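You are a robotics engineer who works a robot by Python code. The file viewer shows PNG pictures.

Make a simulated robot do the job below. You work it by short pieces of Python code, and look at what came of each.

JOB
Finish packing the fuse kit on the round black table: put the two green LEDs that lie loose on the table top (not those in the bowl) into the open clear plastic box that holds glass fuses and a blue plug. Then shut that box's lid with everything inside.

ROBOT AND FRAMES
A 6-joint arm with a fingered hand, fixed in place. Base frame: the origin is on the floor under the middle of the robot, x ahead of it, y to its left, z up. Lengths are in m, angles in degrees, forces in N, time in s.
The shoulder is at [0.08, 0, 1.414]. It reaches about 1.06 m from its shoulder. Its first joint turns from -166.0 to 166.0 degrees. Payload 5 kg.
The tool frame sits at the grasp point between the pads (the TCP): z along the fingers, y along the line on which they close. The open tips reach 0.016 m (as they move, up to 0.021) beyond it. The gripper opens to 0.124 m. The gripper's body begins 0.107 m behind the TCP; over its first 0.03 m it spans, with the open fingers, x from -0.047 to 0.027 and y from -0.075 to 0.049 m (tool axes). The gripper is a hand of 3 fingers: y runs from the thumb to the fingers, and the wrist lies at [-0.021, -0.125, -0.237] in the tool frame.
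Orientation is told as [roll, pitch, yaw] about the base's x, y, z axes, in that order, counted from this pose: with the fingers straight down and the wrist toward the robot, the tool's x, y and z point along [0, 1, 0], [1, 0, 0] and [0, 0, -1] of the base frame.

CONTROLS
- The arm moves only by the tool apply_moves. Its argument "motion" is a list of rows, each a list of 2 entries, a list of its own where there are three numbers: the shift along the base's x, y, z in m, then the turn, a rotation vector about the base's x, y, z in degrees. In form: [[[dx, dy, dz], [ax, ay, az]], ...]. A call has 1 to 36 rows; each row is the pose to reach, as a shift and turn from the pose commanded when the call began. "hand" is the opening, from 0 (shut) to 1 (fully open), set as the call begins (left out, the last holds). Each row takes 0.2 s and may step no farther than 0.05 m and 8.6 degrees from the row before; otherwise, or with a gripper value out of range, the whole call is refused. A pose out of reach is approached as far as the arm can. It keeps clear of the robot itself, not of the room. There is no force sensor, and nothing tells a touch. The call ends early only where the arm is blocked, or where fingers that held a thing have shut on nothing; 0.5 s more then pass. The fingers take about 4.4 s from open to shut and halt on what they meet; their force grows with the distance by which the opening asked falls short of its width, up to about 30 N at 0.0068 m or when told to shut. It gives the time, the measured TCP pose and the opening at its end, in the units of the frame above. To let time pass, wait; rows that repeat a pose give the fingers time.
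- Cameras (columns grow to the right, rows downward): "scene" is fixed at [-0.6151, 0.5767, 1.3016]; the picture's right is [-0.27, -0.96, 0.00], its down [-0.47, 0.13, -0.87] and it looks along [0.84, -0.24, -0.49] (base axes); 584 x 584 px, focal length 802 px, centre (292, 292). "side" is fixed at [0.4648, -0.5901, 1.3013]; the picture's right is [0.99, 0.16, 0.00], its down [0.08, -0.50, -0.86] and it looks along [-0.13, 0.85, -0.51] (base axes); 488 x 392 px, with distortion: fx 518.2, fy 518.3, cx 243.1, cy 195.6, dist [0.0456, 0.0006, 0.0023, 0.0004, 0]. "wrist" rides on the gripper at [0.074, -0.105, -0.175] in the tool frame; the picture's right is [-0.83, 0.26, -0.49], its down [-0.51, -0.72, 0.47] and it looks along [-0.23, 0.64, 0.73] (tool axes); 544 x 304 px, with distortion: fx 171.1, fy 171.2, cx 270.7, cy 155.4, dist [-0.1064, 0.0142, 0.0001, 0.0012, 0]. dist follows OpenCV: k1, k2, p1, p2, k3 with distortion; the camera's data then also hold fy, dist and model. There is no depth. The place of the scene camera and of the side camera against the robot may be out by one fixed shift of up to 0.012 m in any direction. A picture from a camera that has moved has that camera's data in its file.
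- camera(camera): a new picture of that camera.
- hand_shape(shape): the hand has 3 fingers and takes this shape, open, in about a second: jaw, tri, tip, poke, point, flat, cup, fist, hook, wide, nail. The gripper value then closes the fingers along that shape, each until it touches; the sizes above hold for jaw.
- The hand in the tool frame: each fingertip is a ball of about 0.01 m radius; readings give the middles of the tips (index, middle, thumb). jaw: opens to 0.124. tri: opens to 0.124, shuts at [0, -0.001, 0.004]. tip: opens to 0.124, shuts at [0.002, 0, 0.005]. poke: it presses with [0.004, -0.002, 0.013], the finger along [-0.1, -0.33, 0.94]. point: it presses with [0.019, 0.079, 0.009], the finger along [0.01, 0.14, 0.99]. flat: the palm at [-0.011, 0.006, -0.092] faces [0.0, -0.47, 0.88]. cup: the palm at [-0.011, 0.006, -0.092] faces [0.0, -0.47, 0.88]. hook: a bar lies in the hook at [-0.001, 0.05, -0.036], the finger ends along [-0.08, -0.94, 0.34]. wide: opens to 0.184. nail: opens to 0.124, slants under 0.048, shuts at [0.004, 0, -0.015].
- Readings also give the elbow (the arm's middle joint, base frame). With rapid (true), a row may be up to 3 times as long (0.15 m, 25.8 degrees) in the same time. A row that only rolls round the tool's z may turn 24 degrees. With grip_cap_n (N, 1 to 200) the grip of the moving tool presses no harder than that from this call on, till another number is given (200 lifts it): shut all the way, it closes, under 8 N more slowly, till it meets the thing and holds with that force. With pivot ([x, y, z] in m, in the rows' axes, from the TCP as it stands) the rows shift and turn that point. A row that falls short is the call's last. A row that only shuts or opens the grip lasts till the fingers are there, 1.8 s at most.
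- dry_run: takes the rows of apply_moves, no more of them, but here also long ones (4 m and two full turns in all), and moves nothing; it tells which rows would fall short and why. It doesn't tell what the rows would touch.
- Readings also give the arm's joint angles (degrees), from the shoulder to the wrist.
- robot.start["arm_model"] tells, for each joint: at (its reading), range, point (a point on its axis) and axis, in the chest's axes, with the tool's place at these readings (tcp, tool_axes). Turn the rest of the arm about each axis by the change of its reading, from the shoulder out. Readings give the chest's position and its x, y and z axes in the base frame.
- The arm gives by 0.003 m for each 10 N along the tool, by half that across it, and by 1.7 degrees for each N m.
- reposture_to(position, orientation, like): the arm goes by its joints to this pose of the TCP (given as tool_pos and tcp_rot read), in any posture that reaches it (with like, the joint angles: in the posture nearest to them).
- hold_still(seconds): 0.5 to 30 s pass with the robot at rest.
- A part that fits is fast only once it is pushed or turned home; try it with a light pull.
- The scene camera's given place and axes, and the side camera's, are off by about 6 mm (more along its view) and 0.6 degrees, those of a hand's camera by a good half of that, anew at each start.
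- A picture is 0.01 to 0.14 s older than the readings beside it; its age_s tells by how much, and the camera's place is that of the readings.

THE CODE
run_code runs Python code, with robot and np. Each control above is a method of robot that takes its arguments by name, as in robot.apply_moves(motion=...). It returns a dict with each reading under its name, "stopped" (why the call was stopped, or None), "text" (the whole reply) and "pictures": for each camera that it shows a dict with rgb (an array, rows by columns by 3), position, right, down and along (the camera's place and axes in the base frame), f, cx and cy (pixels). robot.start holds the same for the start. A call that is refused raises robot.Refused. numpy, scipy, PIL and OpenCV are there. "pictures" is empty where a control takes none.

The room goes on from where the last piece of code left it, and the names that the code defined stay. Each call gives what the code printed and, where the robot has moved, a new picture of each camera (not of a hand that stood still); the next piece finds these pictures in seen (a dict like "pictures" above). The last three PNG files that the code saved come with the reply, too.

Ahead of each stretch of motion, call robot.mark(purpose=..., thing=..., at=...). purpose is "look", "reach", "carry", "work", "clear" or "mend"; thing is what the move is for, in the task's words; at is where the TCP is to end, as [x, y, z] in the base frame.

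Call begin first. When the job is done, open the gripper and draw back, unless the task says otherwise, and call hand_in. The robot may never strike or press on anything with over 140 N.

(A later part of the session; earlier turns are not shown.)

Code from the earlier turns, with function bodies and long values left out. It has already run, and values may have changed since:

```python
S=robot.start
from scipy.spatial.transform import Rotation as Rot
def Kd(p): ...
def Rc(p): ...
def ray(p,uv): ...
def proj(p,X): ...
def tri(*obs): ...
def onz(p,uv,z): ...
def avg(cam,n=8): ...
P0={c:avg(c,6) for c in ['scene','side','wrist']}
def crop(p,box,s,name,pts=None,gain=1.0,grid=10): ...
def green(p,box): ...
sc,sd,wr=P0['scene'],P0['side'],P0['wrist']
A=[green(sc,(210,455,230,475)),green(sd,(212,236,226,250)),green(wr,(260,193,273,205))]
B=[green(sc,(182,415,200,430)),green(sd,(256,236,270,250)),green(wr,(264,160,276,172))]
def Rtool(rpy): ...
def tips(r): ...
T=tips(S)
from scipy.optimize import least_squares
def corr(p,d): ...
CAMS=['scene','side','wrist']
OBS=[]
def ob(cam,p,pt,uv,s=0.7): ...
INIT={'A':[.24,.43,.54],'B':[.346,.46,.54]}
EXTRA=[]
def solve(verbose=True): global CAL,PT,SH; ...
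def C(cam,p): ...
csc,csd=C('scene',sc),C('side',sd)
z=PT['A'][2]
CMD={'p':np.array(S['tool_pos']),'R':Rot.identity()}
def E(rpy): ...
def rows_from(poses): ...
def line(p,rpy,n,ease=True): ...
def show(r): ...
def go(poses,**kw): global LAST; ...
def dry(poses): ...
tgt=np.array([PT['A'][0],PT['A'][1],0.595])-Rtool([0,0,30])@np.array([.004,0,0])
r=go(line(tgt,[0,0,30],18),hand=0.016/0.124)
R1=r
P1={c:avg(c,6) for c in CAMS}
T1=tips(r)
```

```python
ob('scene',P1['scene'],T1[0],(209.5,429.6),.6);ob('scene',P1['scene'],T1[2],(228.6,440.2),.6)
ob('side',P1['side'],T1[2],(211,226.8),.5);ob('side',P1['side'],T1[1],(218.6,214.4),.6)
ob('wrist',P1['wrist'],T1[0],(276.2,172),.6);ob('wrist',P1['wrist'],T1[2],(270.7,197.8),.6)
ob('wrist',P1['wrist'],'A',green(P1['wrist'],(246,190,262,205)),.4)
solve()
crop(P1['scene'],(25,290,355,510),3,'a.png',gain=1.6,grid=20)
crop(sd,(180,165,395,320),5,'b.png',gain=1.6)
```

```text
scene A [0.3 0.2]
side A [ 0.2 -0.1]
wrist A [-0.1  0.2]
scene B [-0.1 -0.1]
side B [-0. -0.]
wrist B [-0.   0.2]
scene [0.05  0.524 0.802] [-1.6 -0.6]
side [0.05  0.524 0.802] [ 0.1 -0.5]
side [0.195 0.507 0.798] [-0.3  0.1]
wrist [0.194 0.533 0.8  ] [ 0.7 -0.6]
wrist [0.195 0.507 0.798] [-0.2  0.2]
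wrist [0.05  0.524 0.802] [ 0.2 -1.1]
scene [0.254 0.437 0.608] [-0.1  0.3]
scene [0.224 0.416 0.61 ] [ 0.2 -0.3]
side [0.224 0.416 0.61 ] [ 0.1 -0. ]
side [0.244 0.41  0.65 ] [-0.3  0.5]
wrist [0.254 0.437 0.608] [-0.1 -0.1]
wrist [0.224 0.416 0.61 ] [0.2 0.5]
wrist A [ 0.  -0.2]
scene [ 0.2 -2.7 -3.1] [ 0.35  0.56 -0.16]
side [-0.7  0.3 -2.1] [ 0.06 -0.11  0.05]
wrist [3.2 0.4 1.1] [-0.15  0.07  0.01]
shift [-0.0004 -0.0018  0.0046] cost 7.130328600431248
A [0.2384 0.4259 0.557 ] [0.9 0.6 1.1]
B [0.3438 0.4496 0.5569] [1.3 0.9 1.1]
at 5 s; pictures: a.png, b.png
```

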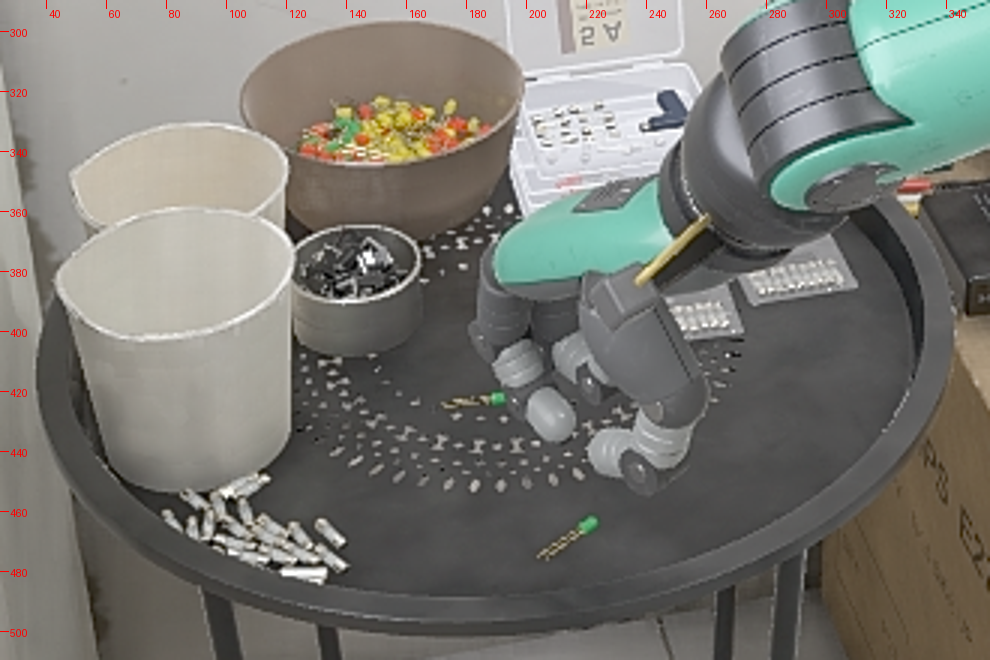

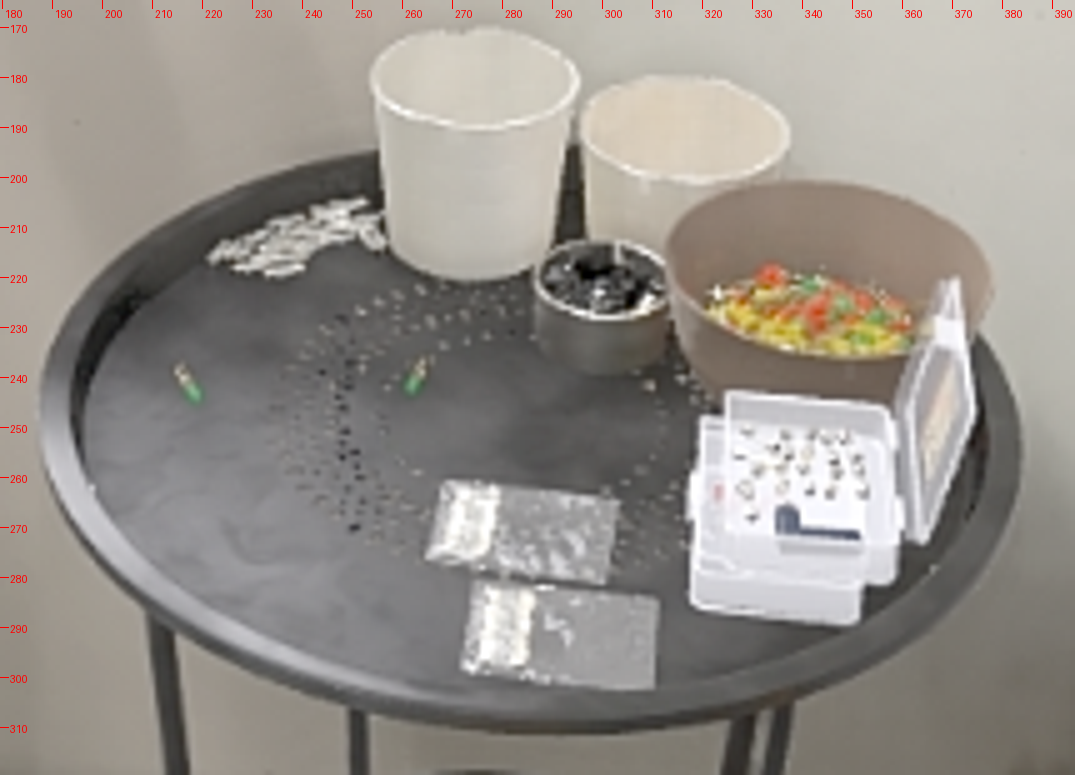

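```python
csc,csd=C('scene',sc),C('side',sd)
a=[(181.2,488.5),(257.8,473.8),(307.8,445.5),(332.8,402.8),(107.8,480.2),(45.2,416.2)]
b=[(193.5,244.5),(291.5,305.5),(377.5,256.5),(239.5,296.5),(343.5,296.5)]
f=lambda x:[np.linalg.norm(onz(q,uv,x[2])[:2]-x[:2])-x[3] for q,l in ((csc,a),(csd,b)) for uv in l]
o=least_squares(f,[.4,.43,.57,.21]);RIM=o.x;print(o.x,np.round(o.fun,4))
for uv in [(196.3,247),(200,234),(210,224)]:
    p=onz(csd,uv,.5545);print(p,np.linalg.norm(p[:2]-RIM[:2]))
# thumb outline in the tool's y-z plane
Rt=Rtool(R1['tcp_rot']);tp=np.array(R1['tool_pos'])
def ontool(q,uv,x,r=None):
    r=r or R1;Rt=Rtool(r['tcp_rot']);tp=np.array(r['tool_pos'])
    o,v=ray(q,uv);o=Rt.T@(o-tp);v=Rt.T@v;return (o+v*(x-o[0])/v[0]).round(4)
print('distal joint',ontool(csd,(202.8,229.3),-.008),ontool(csc,(237.5,446),.013),ontool(C('wrist',P1['wrist']),(261.5,217),.013))
print('mid joint',ontool(csd,(198.7,216.3),-.011),ontool(csc,(242.5,426),.013))
print('middle finger joints',ontool(csd,(237.8,221.5),-.025),ontool(csd,(223,223),-.023))
u=np.array([-np.cos(np.radians(30)),-.5])
for s in (.03,.04,.05,.06): print(s,np.linalg.norm(PT['A'][:2]+u*s-RIM[:2]),np.linalg.norm(PT['A'][:2]+u*s+.01*np.array([-.5,.866])-RIM[:2]))
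```

```text
[0.40245479 0.43618474 0.57033747 0.22007301] [-0.0025 -0.0031 -0.0014 -0.0016  0.0019  0.0016  0.0026  0.0011 -0.0031
  0.003   0.0014]
[0.18728931 0.40503407 0.5545    ] 0.21740871750139887
[0.1835059  0.46071481 0.5545    ] 0.2203187240637872
[0.19889068 0.50941375 0.5545    ] 0.21633500807099437
distal joint [-0.008  -0.0424 -0.0214] [ 0.013  -0.0477 -0.029 ] [ 0.013  -0.0487 -0.0321]
mid joint [-0.011  -0.0516 -0.0618] [ 0.013  -0.0589 -0.0682]
middle finger joints [-0.025   0.0397 -0.0345] [-0.023   0.0033 -0.0376]
0.03 0.1917117967329694 0.195742977197579
0.04 0.2009925866667152 0.20484121301863065
0.05 0.21033931345179077 0.21401993360366253
0.06 0.21974356343648457 0.22326921285409732
at 5 s; pictures: none, as the robot has not moved
```

```python
r=go(line([tgt[0],tgt[1]-.0005,0.5505],[0,0,30],7))
R2=r
def look(r,extra,gain=1.3,n=6,hw=45):
    P={c:avg(c,n) for c in CAMS}
    T=tips(r);print(T.round(4),'mid',T[[0,2]].mean(0).round(4))
    for c,nm in zip(CAMS,'abc'):
        q=C(c,P[c]);uv=proj(q,np.vstack([T,extra]));print(c,uv.round(1).tolist())
        m=uv[[0,2,3]].mean(0).astype(int)
        crop(P[c],(m[0]-hw,m[1]-hw,m[0]+hw,m[1]+hw),450//hw,nm+'.png',uv,gain=gain)
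    return P
P2=look(r,PT['A'])
print(robot.camera(camera='side')['text'])
```

```text
{'stopped': None, 'clock': 6.5, 'tool_pos': [0.2404, 0.4236, 0.5507], 'tcp_rot': [-0.2, 0.0, 29.9], 'gripper_width': 0.0145, 'fingertips': [[0.0052, 0.0183, -0.0143], [-0.013, -0.0046, -0.0561], [0.0026, -0.0185, -0.0162]], 'joint angles': [-79.7, 0.7, 0.0, 60.7, -41.8, -43.8, 76.1]}
[[0.2536 0.4373 0.565 ]
 [0.2428 0.4102 0.6068]
 [0.223  0.4167 0.5669]] mid [0.2383 0.427  0.5659]
scene [[210.6, 454.6], [230.2, 432.5], [229.5, 465.1], [221.0, 464.6]]
side [[225.3, 238.4], [218.4, 230.1], [211.4, 241.4], [218.5, 243.1]]
wrist [[276.4, 172.6], [307.1, 182.7], [271.2, 199.1], [270.8, 188.3]]
taken
at 6 s; pictures: scene, wrist, side, a.png, b.png, c.png
```

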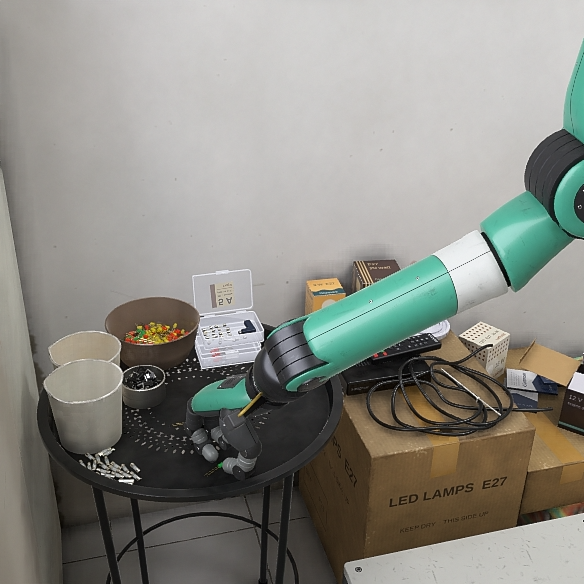

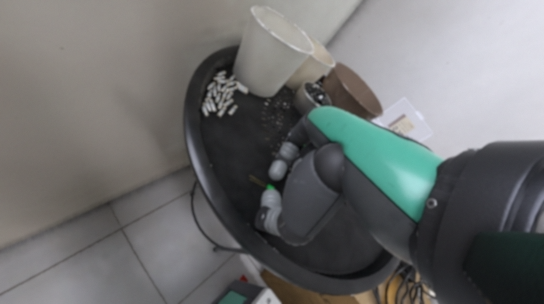

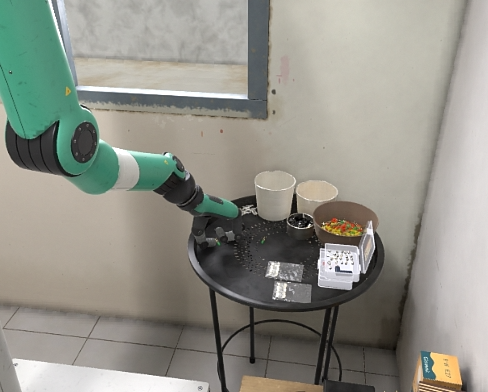

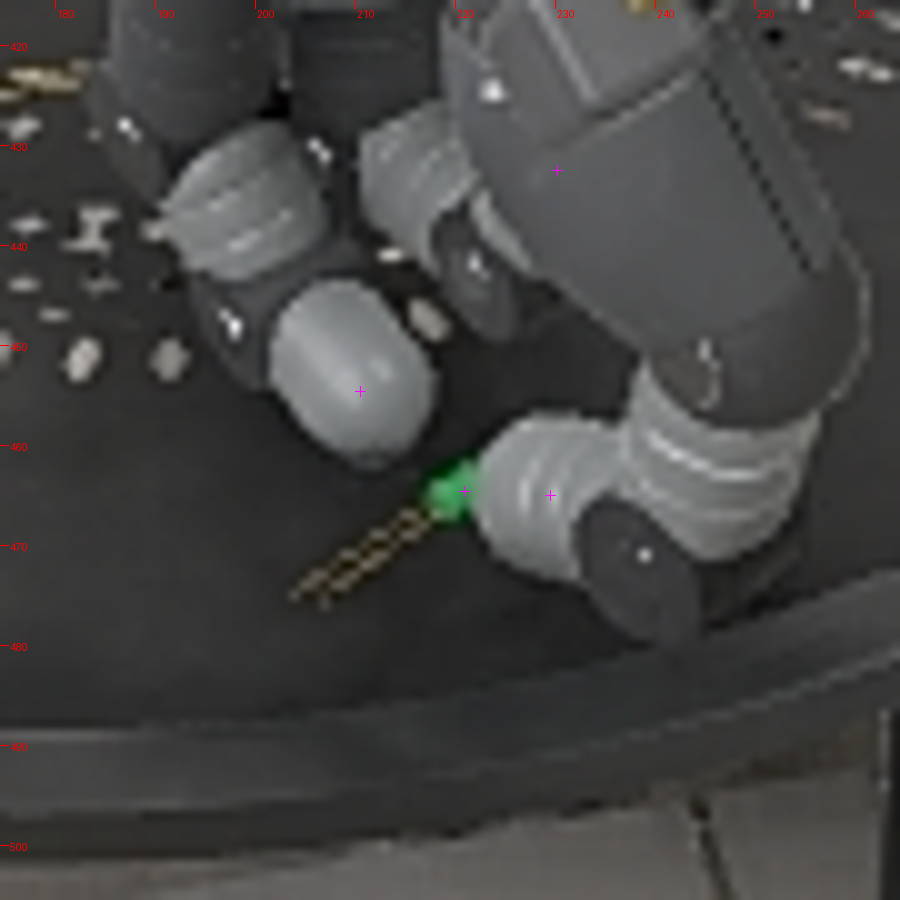

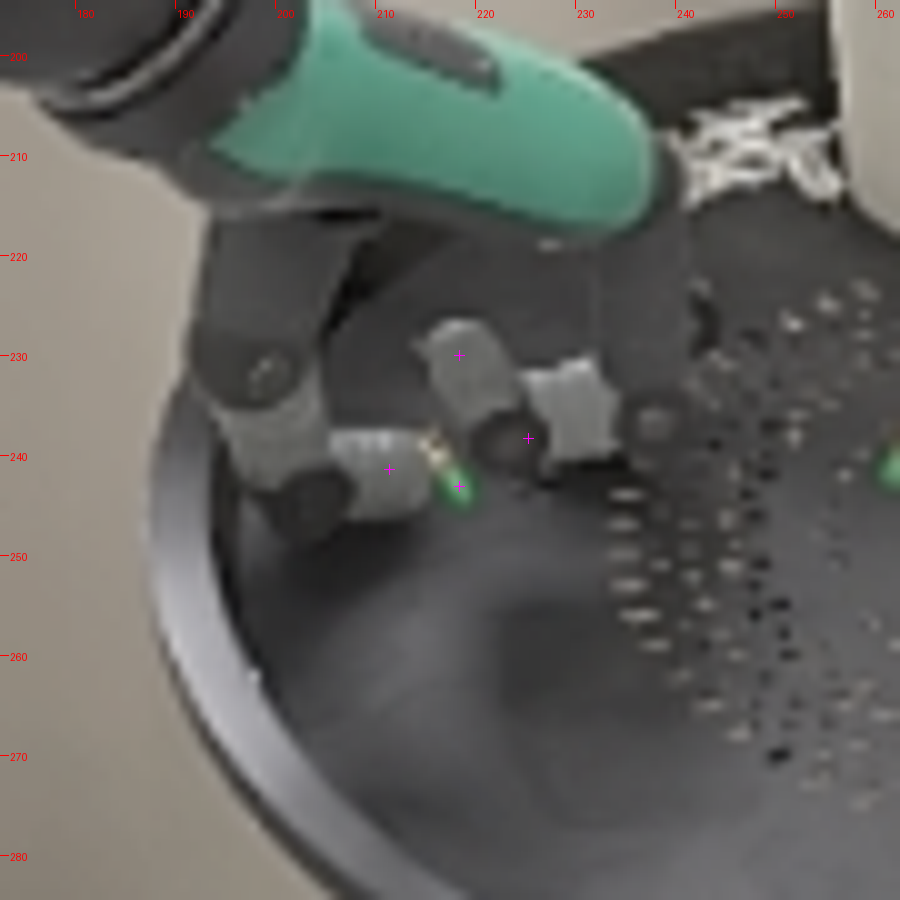

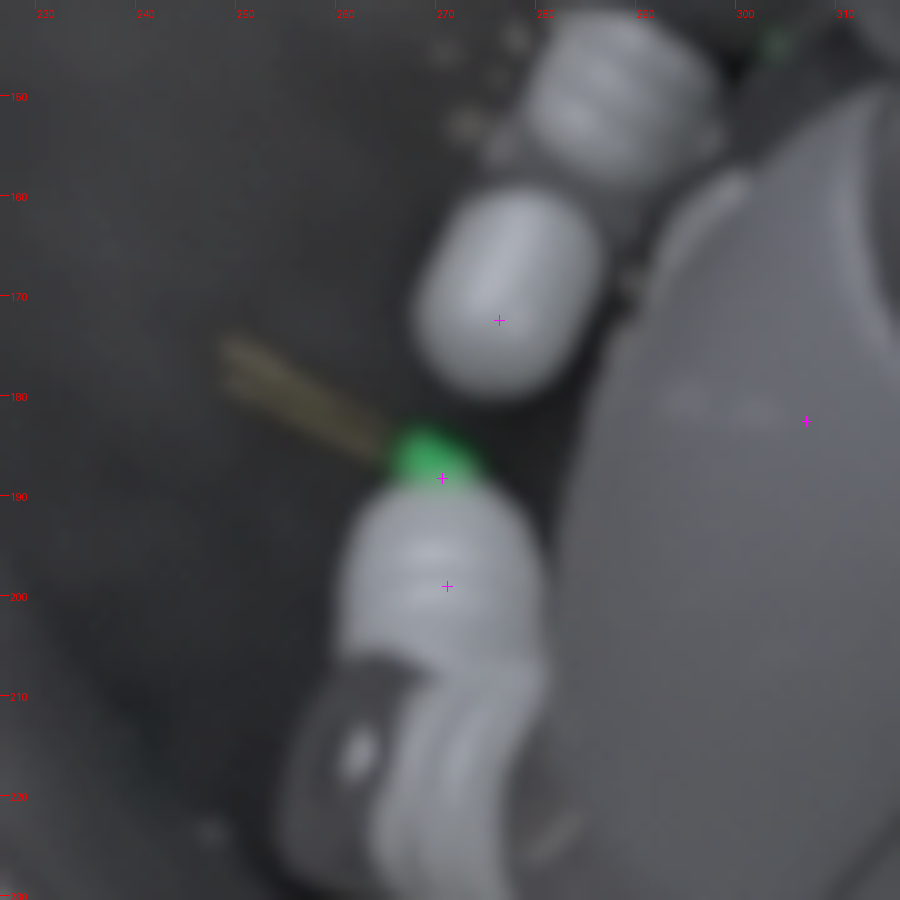

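```python
r=go(line(CMD['p']+[0,0,-.002],[0,0,30],2))
P2b=look(r,PT['A'])
```

```text
{'stopped': None, 'clock': 7.2, 'tool_pos': [0.241, 0.4241, 0.5498], 'tcp_rot': [0.0, -0.1, 29.9], 'gripper_width': 0.015, 'fingertips': [[0.0048, 0.0173, -0.0148], [-0.013, -0.0046, -0.0561], [0.0028, -0.019, -0.0166]], 'joint angles': [-79.6, 0.8, 0.0, 60.3, -42.0, -43.4, 76.3]}
[[0.2536 0.4369 0.5646]
 [0.2434 0.4105 0.6059]
 [0.2231 0.417  0.5664]] mid [0.2383 0.427  0.5655]
scene [[210.9, 454.8], [230.0, 432.8], [229.3, 465.4], [221.0, 464.6]]
side [[225.3, 238.6], [218.7, 230.3], [211.5, 241.5], [218.5, 243.1]]
wrist [[276.2, 172.4], [306.7, 181.6], [270.6, 198.4], [270.6, 187.8]]
at 7 s; pictures: scene, wrist, side, a.png, b.png, c.png
```

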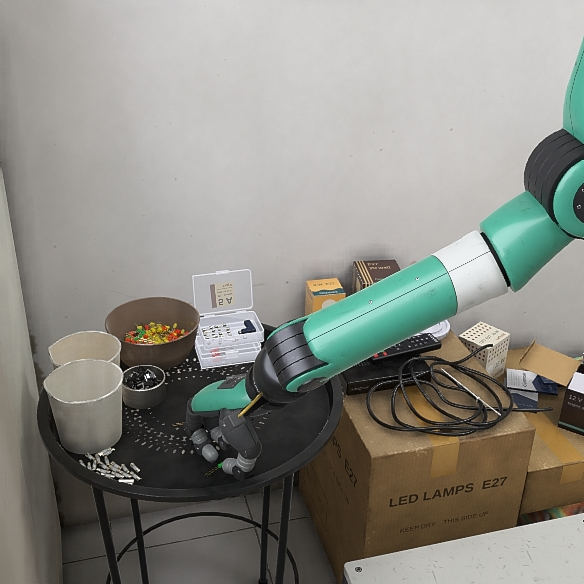

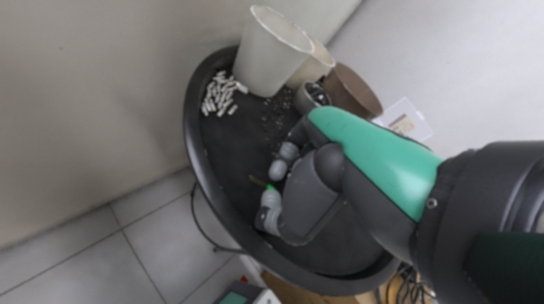

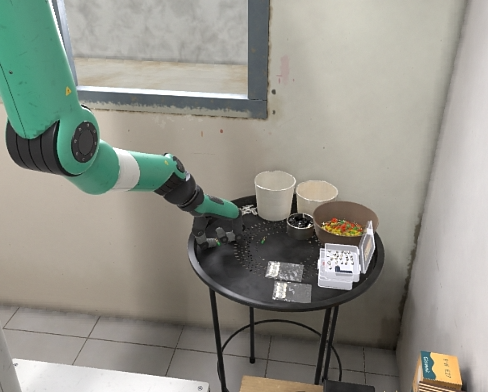

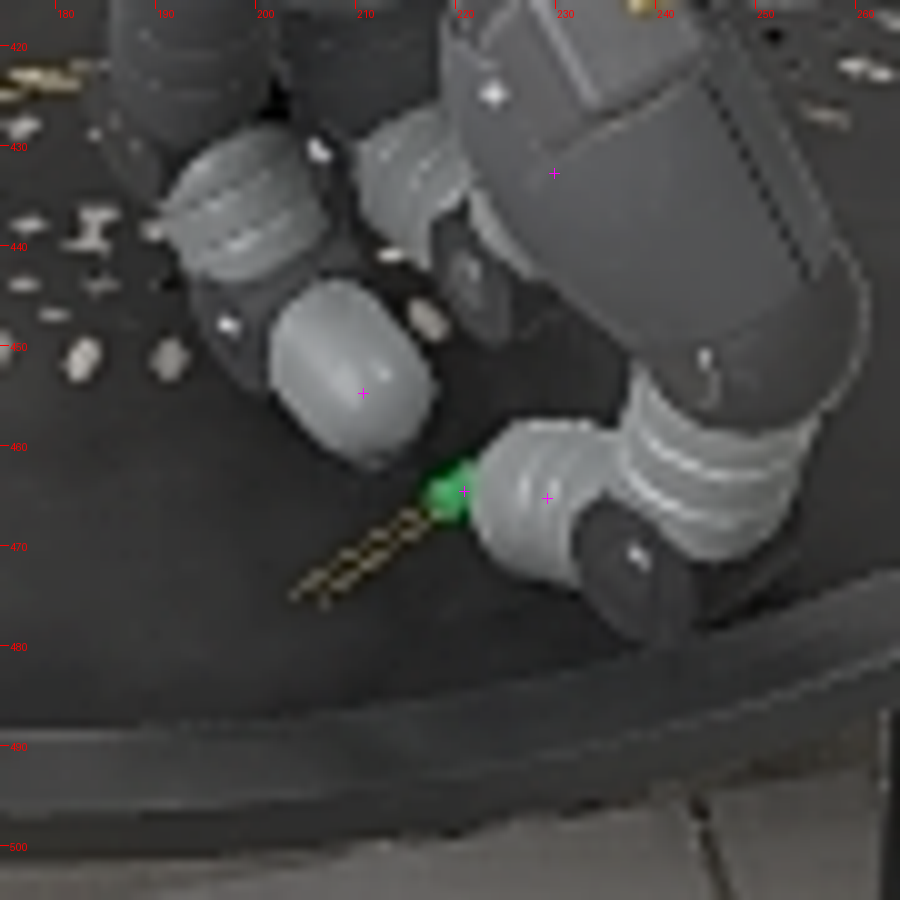

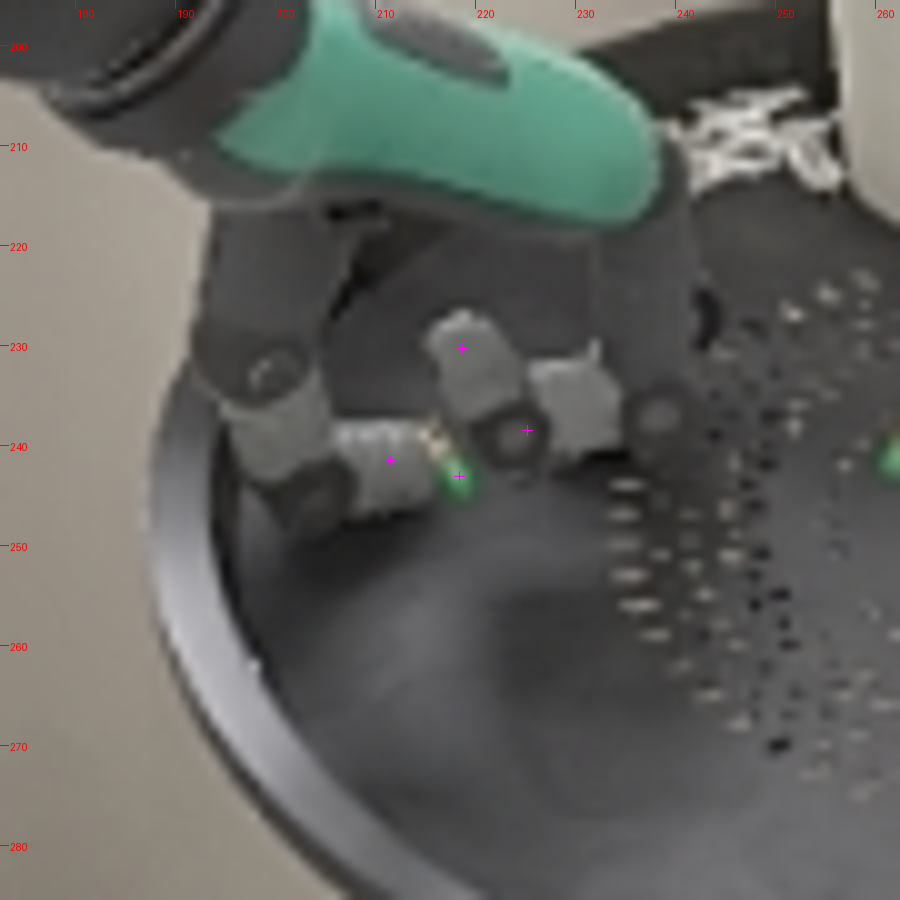

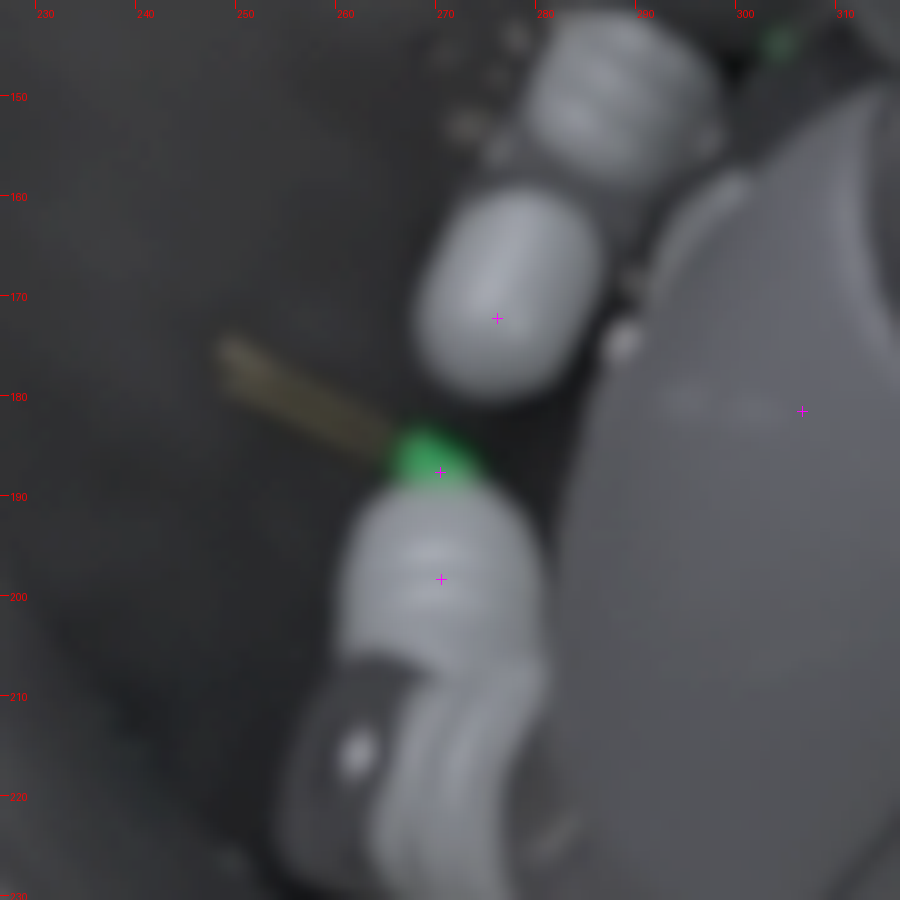

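```python
r=go([(CMD['p'],CMD['R'])],hand=0,grip_cap_n=5)
P3=look(r,PT['A'])
```

```text
{'stopped': None, 'clock': 8.5, 'tool_pos': [0.2413, 0.4238, 0.5497], 'tcp_rot': [0.0, -0.1, 29.9], 'gripper_width': 0.0002, 'fingertips': [[0.0059, 0.0093, -0.0156], [-0.0122, -0.0044, -0.0595], [0.0026, -0.0106, -0.0174]], 'joint angles': [-79.5, 0.8, 0.0, 60.4, -41.9, -43.4, 76.3]}
[[0.2464 0.4335 0.5653]
 [0.2435 0.411  0.6092]
 [0.2308 0.4208 0.5671]] mid [0.2386 0.4271 0.5662]
scene [[214.2, 457.3], [229.5, 430.9], [225.5, 461.9], [221.0, 464.6]]
side [[222.2, 238.9], [218.8, 229.1], [214.9, 240.7], [218.5, 243.1]]
wrist [[274.2, 177.0], [308.3, 180.0], [273.1, 191.9], [270.3, 187.8]]
at 9 s; pictures: scene, wrist, side, a.png, b.png, c.png
```

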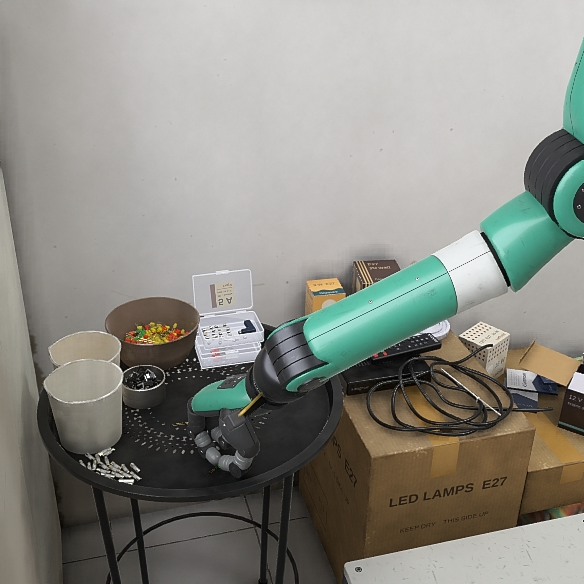

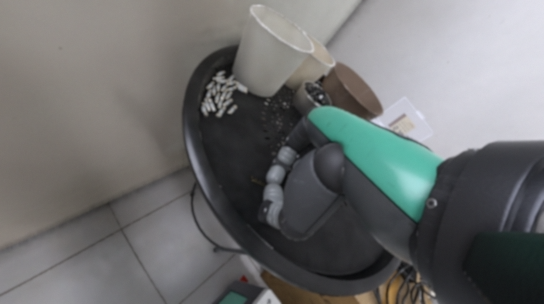

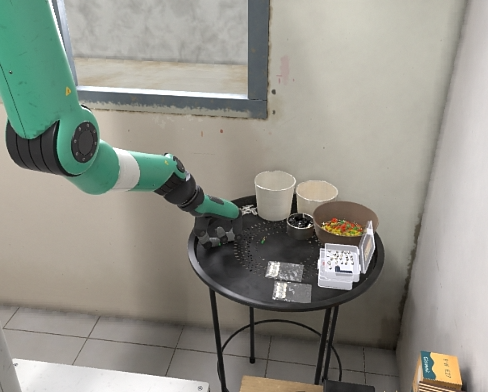

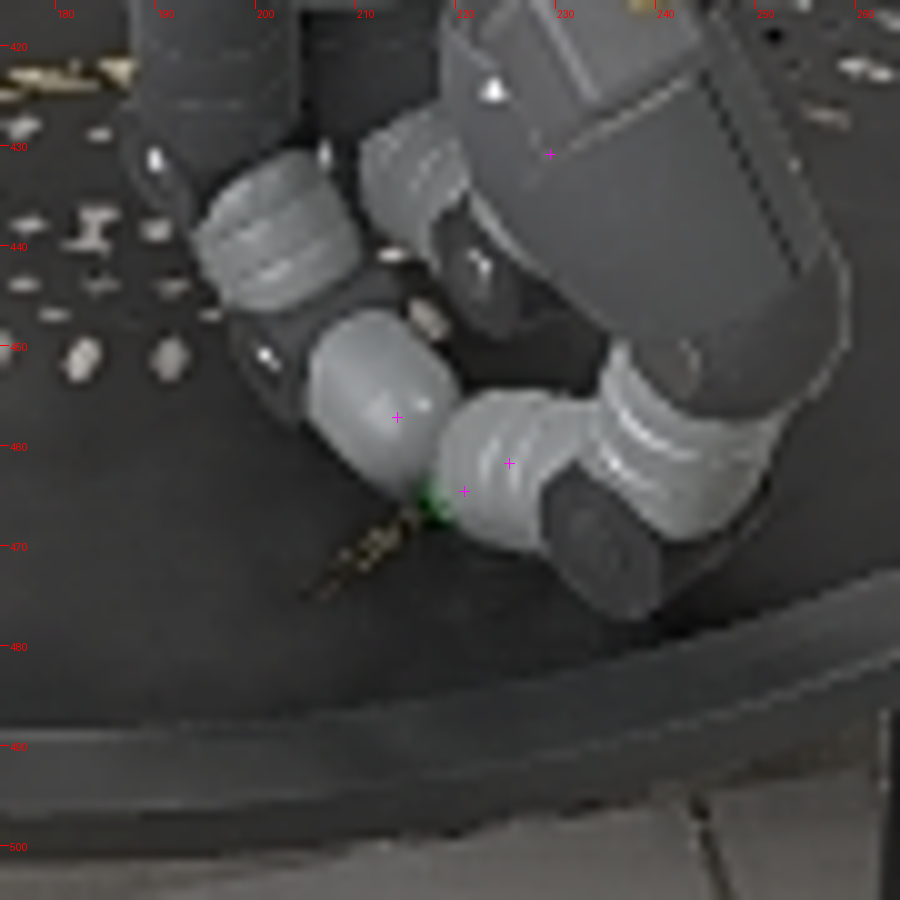

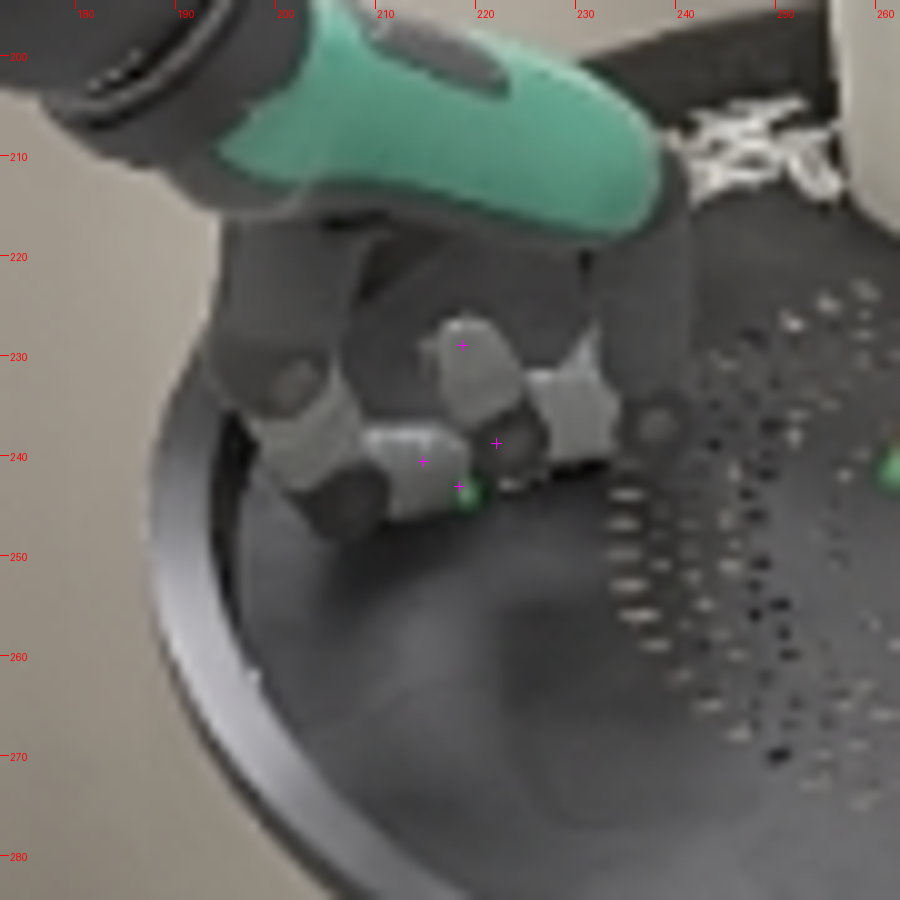

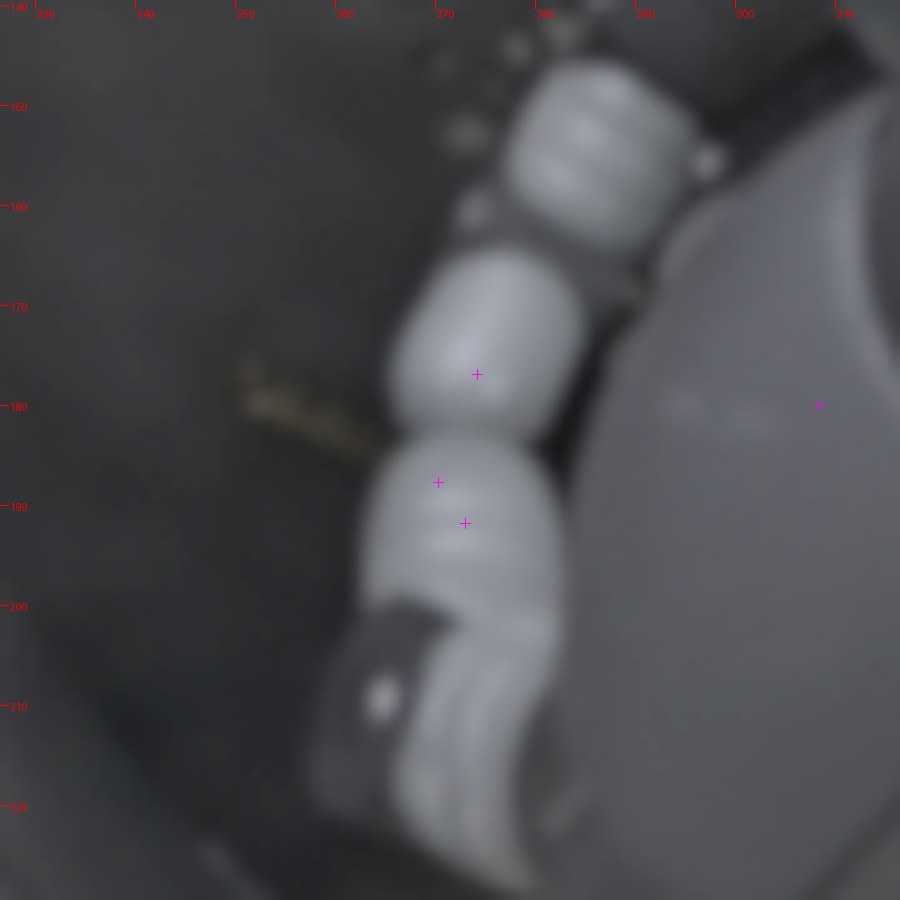

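```python
robot.mark(purpose='carry',thing='first loose green LED',at=[0.53,0.37,0.61])
r=go(line(CMD['p']+[0,0,.032],[0,0,30],4,ease=False))
R4=r
P4=look(r,PT['A'])
```

```text
{'stopped': None, 'clock': 9.8, 'tool_pos': [0.2407, 0.4227, 0.5812], 'tcp_rot': [-0.2, 0.0, 30.0], 'gripper_width': 0.0, 'fingertips': [[0.0063, 0.0084, -0.014], [-0.0117, -0.0034, -0.0691], [0.003, -0.0112, -0.0154]], 'joint angles': [-79.7, -2.0, 0.0, 69.3, -38.1, -48.2, 70.9]}
[[0.2448 0.4324 0.5952]
 [0.2435 0.4111 0.6503]
 [0.2295 0.4197 0.5966]] mid [0.2371 0.4261 0.5959]
scene [[214.4, 441.1], [228.5, 406.8], [225.7, 445.6], [221.0, 464.6]]
side [[221.2, 229.0], [218.3, 214.5], [213.9, 230.9], [218.5, 243.1]]
wrist [[274.0, 178.1], [315.8, 175.3], [272.8, 192.9], [259.5, 194.7]]
at 10 s; pictures: scene, wrist, side, a.png, b.png, c.png
```

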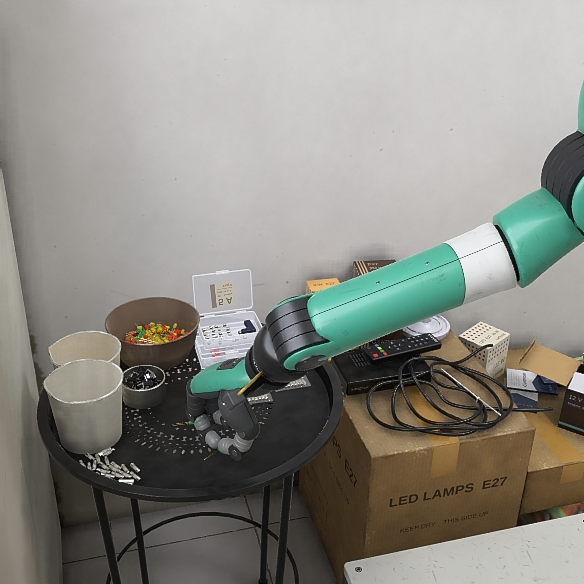

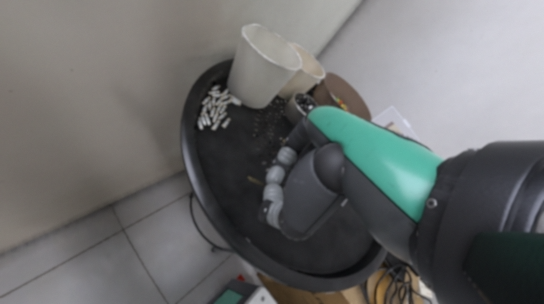

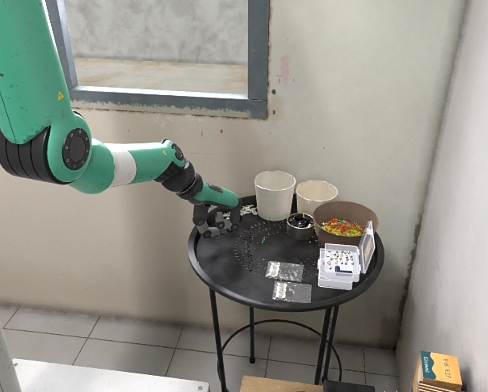

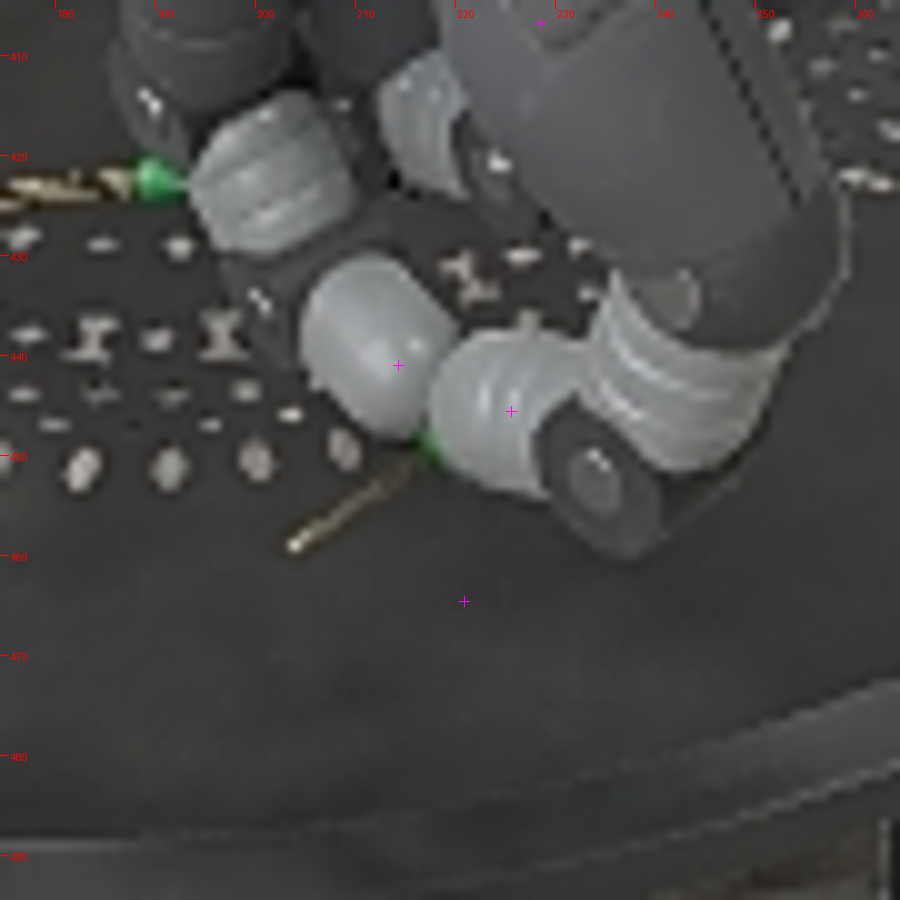

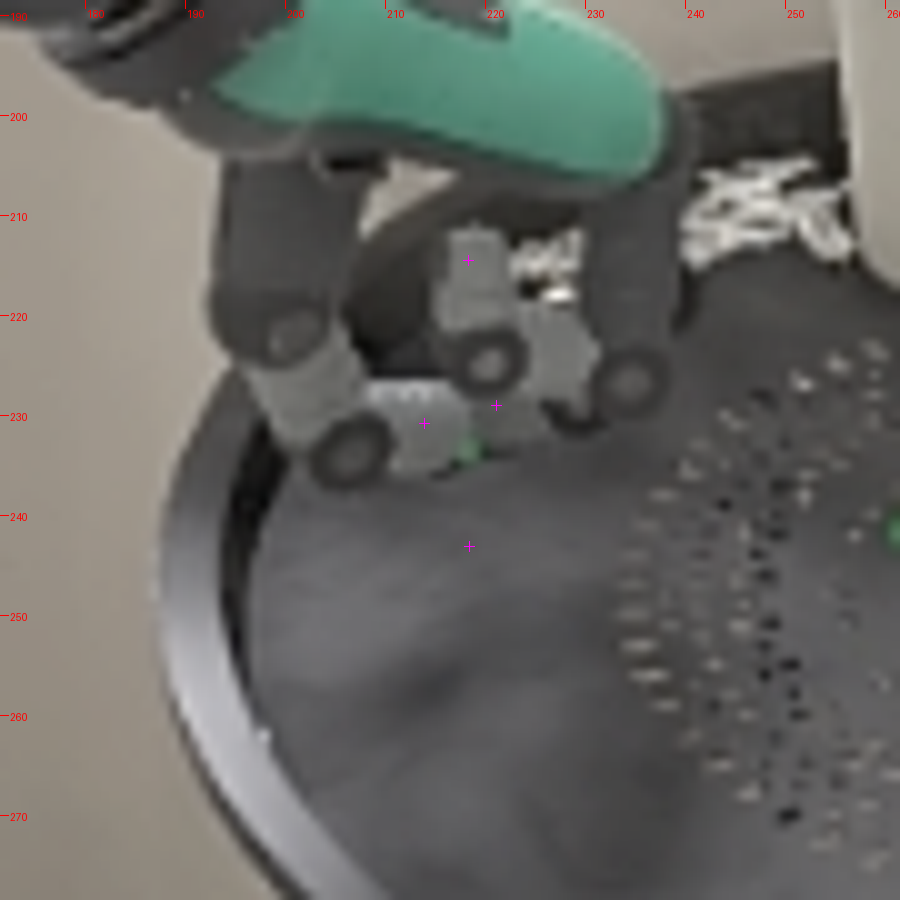

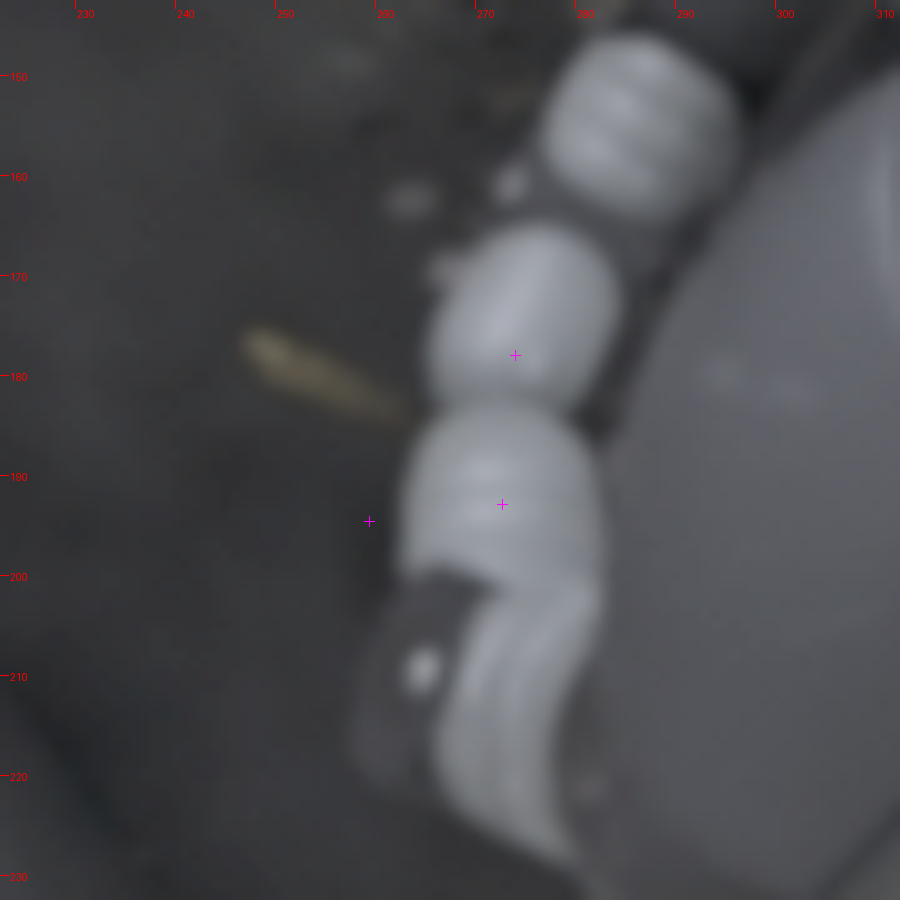

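```python
crop(P3['scene'],(180,260,275,365),10,'a.png')
crop(P3['wrist'],(320,55,440,150),9,'b.png')
def crop2(p,box,s,name,lo,hi,pts=None):
    a=np.clip((p['rgb'].astype(float)-lo)/(hi-lo),0,1)*255
    crop(a.astype(np.uint8),box,s,name,pts)
crop2(P3['side'],(310,215,382,295),13,'c.png',110,255)
```

```text
at 10 s; pictures: a.png, b.png, c.png
```

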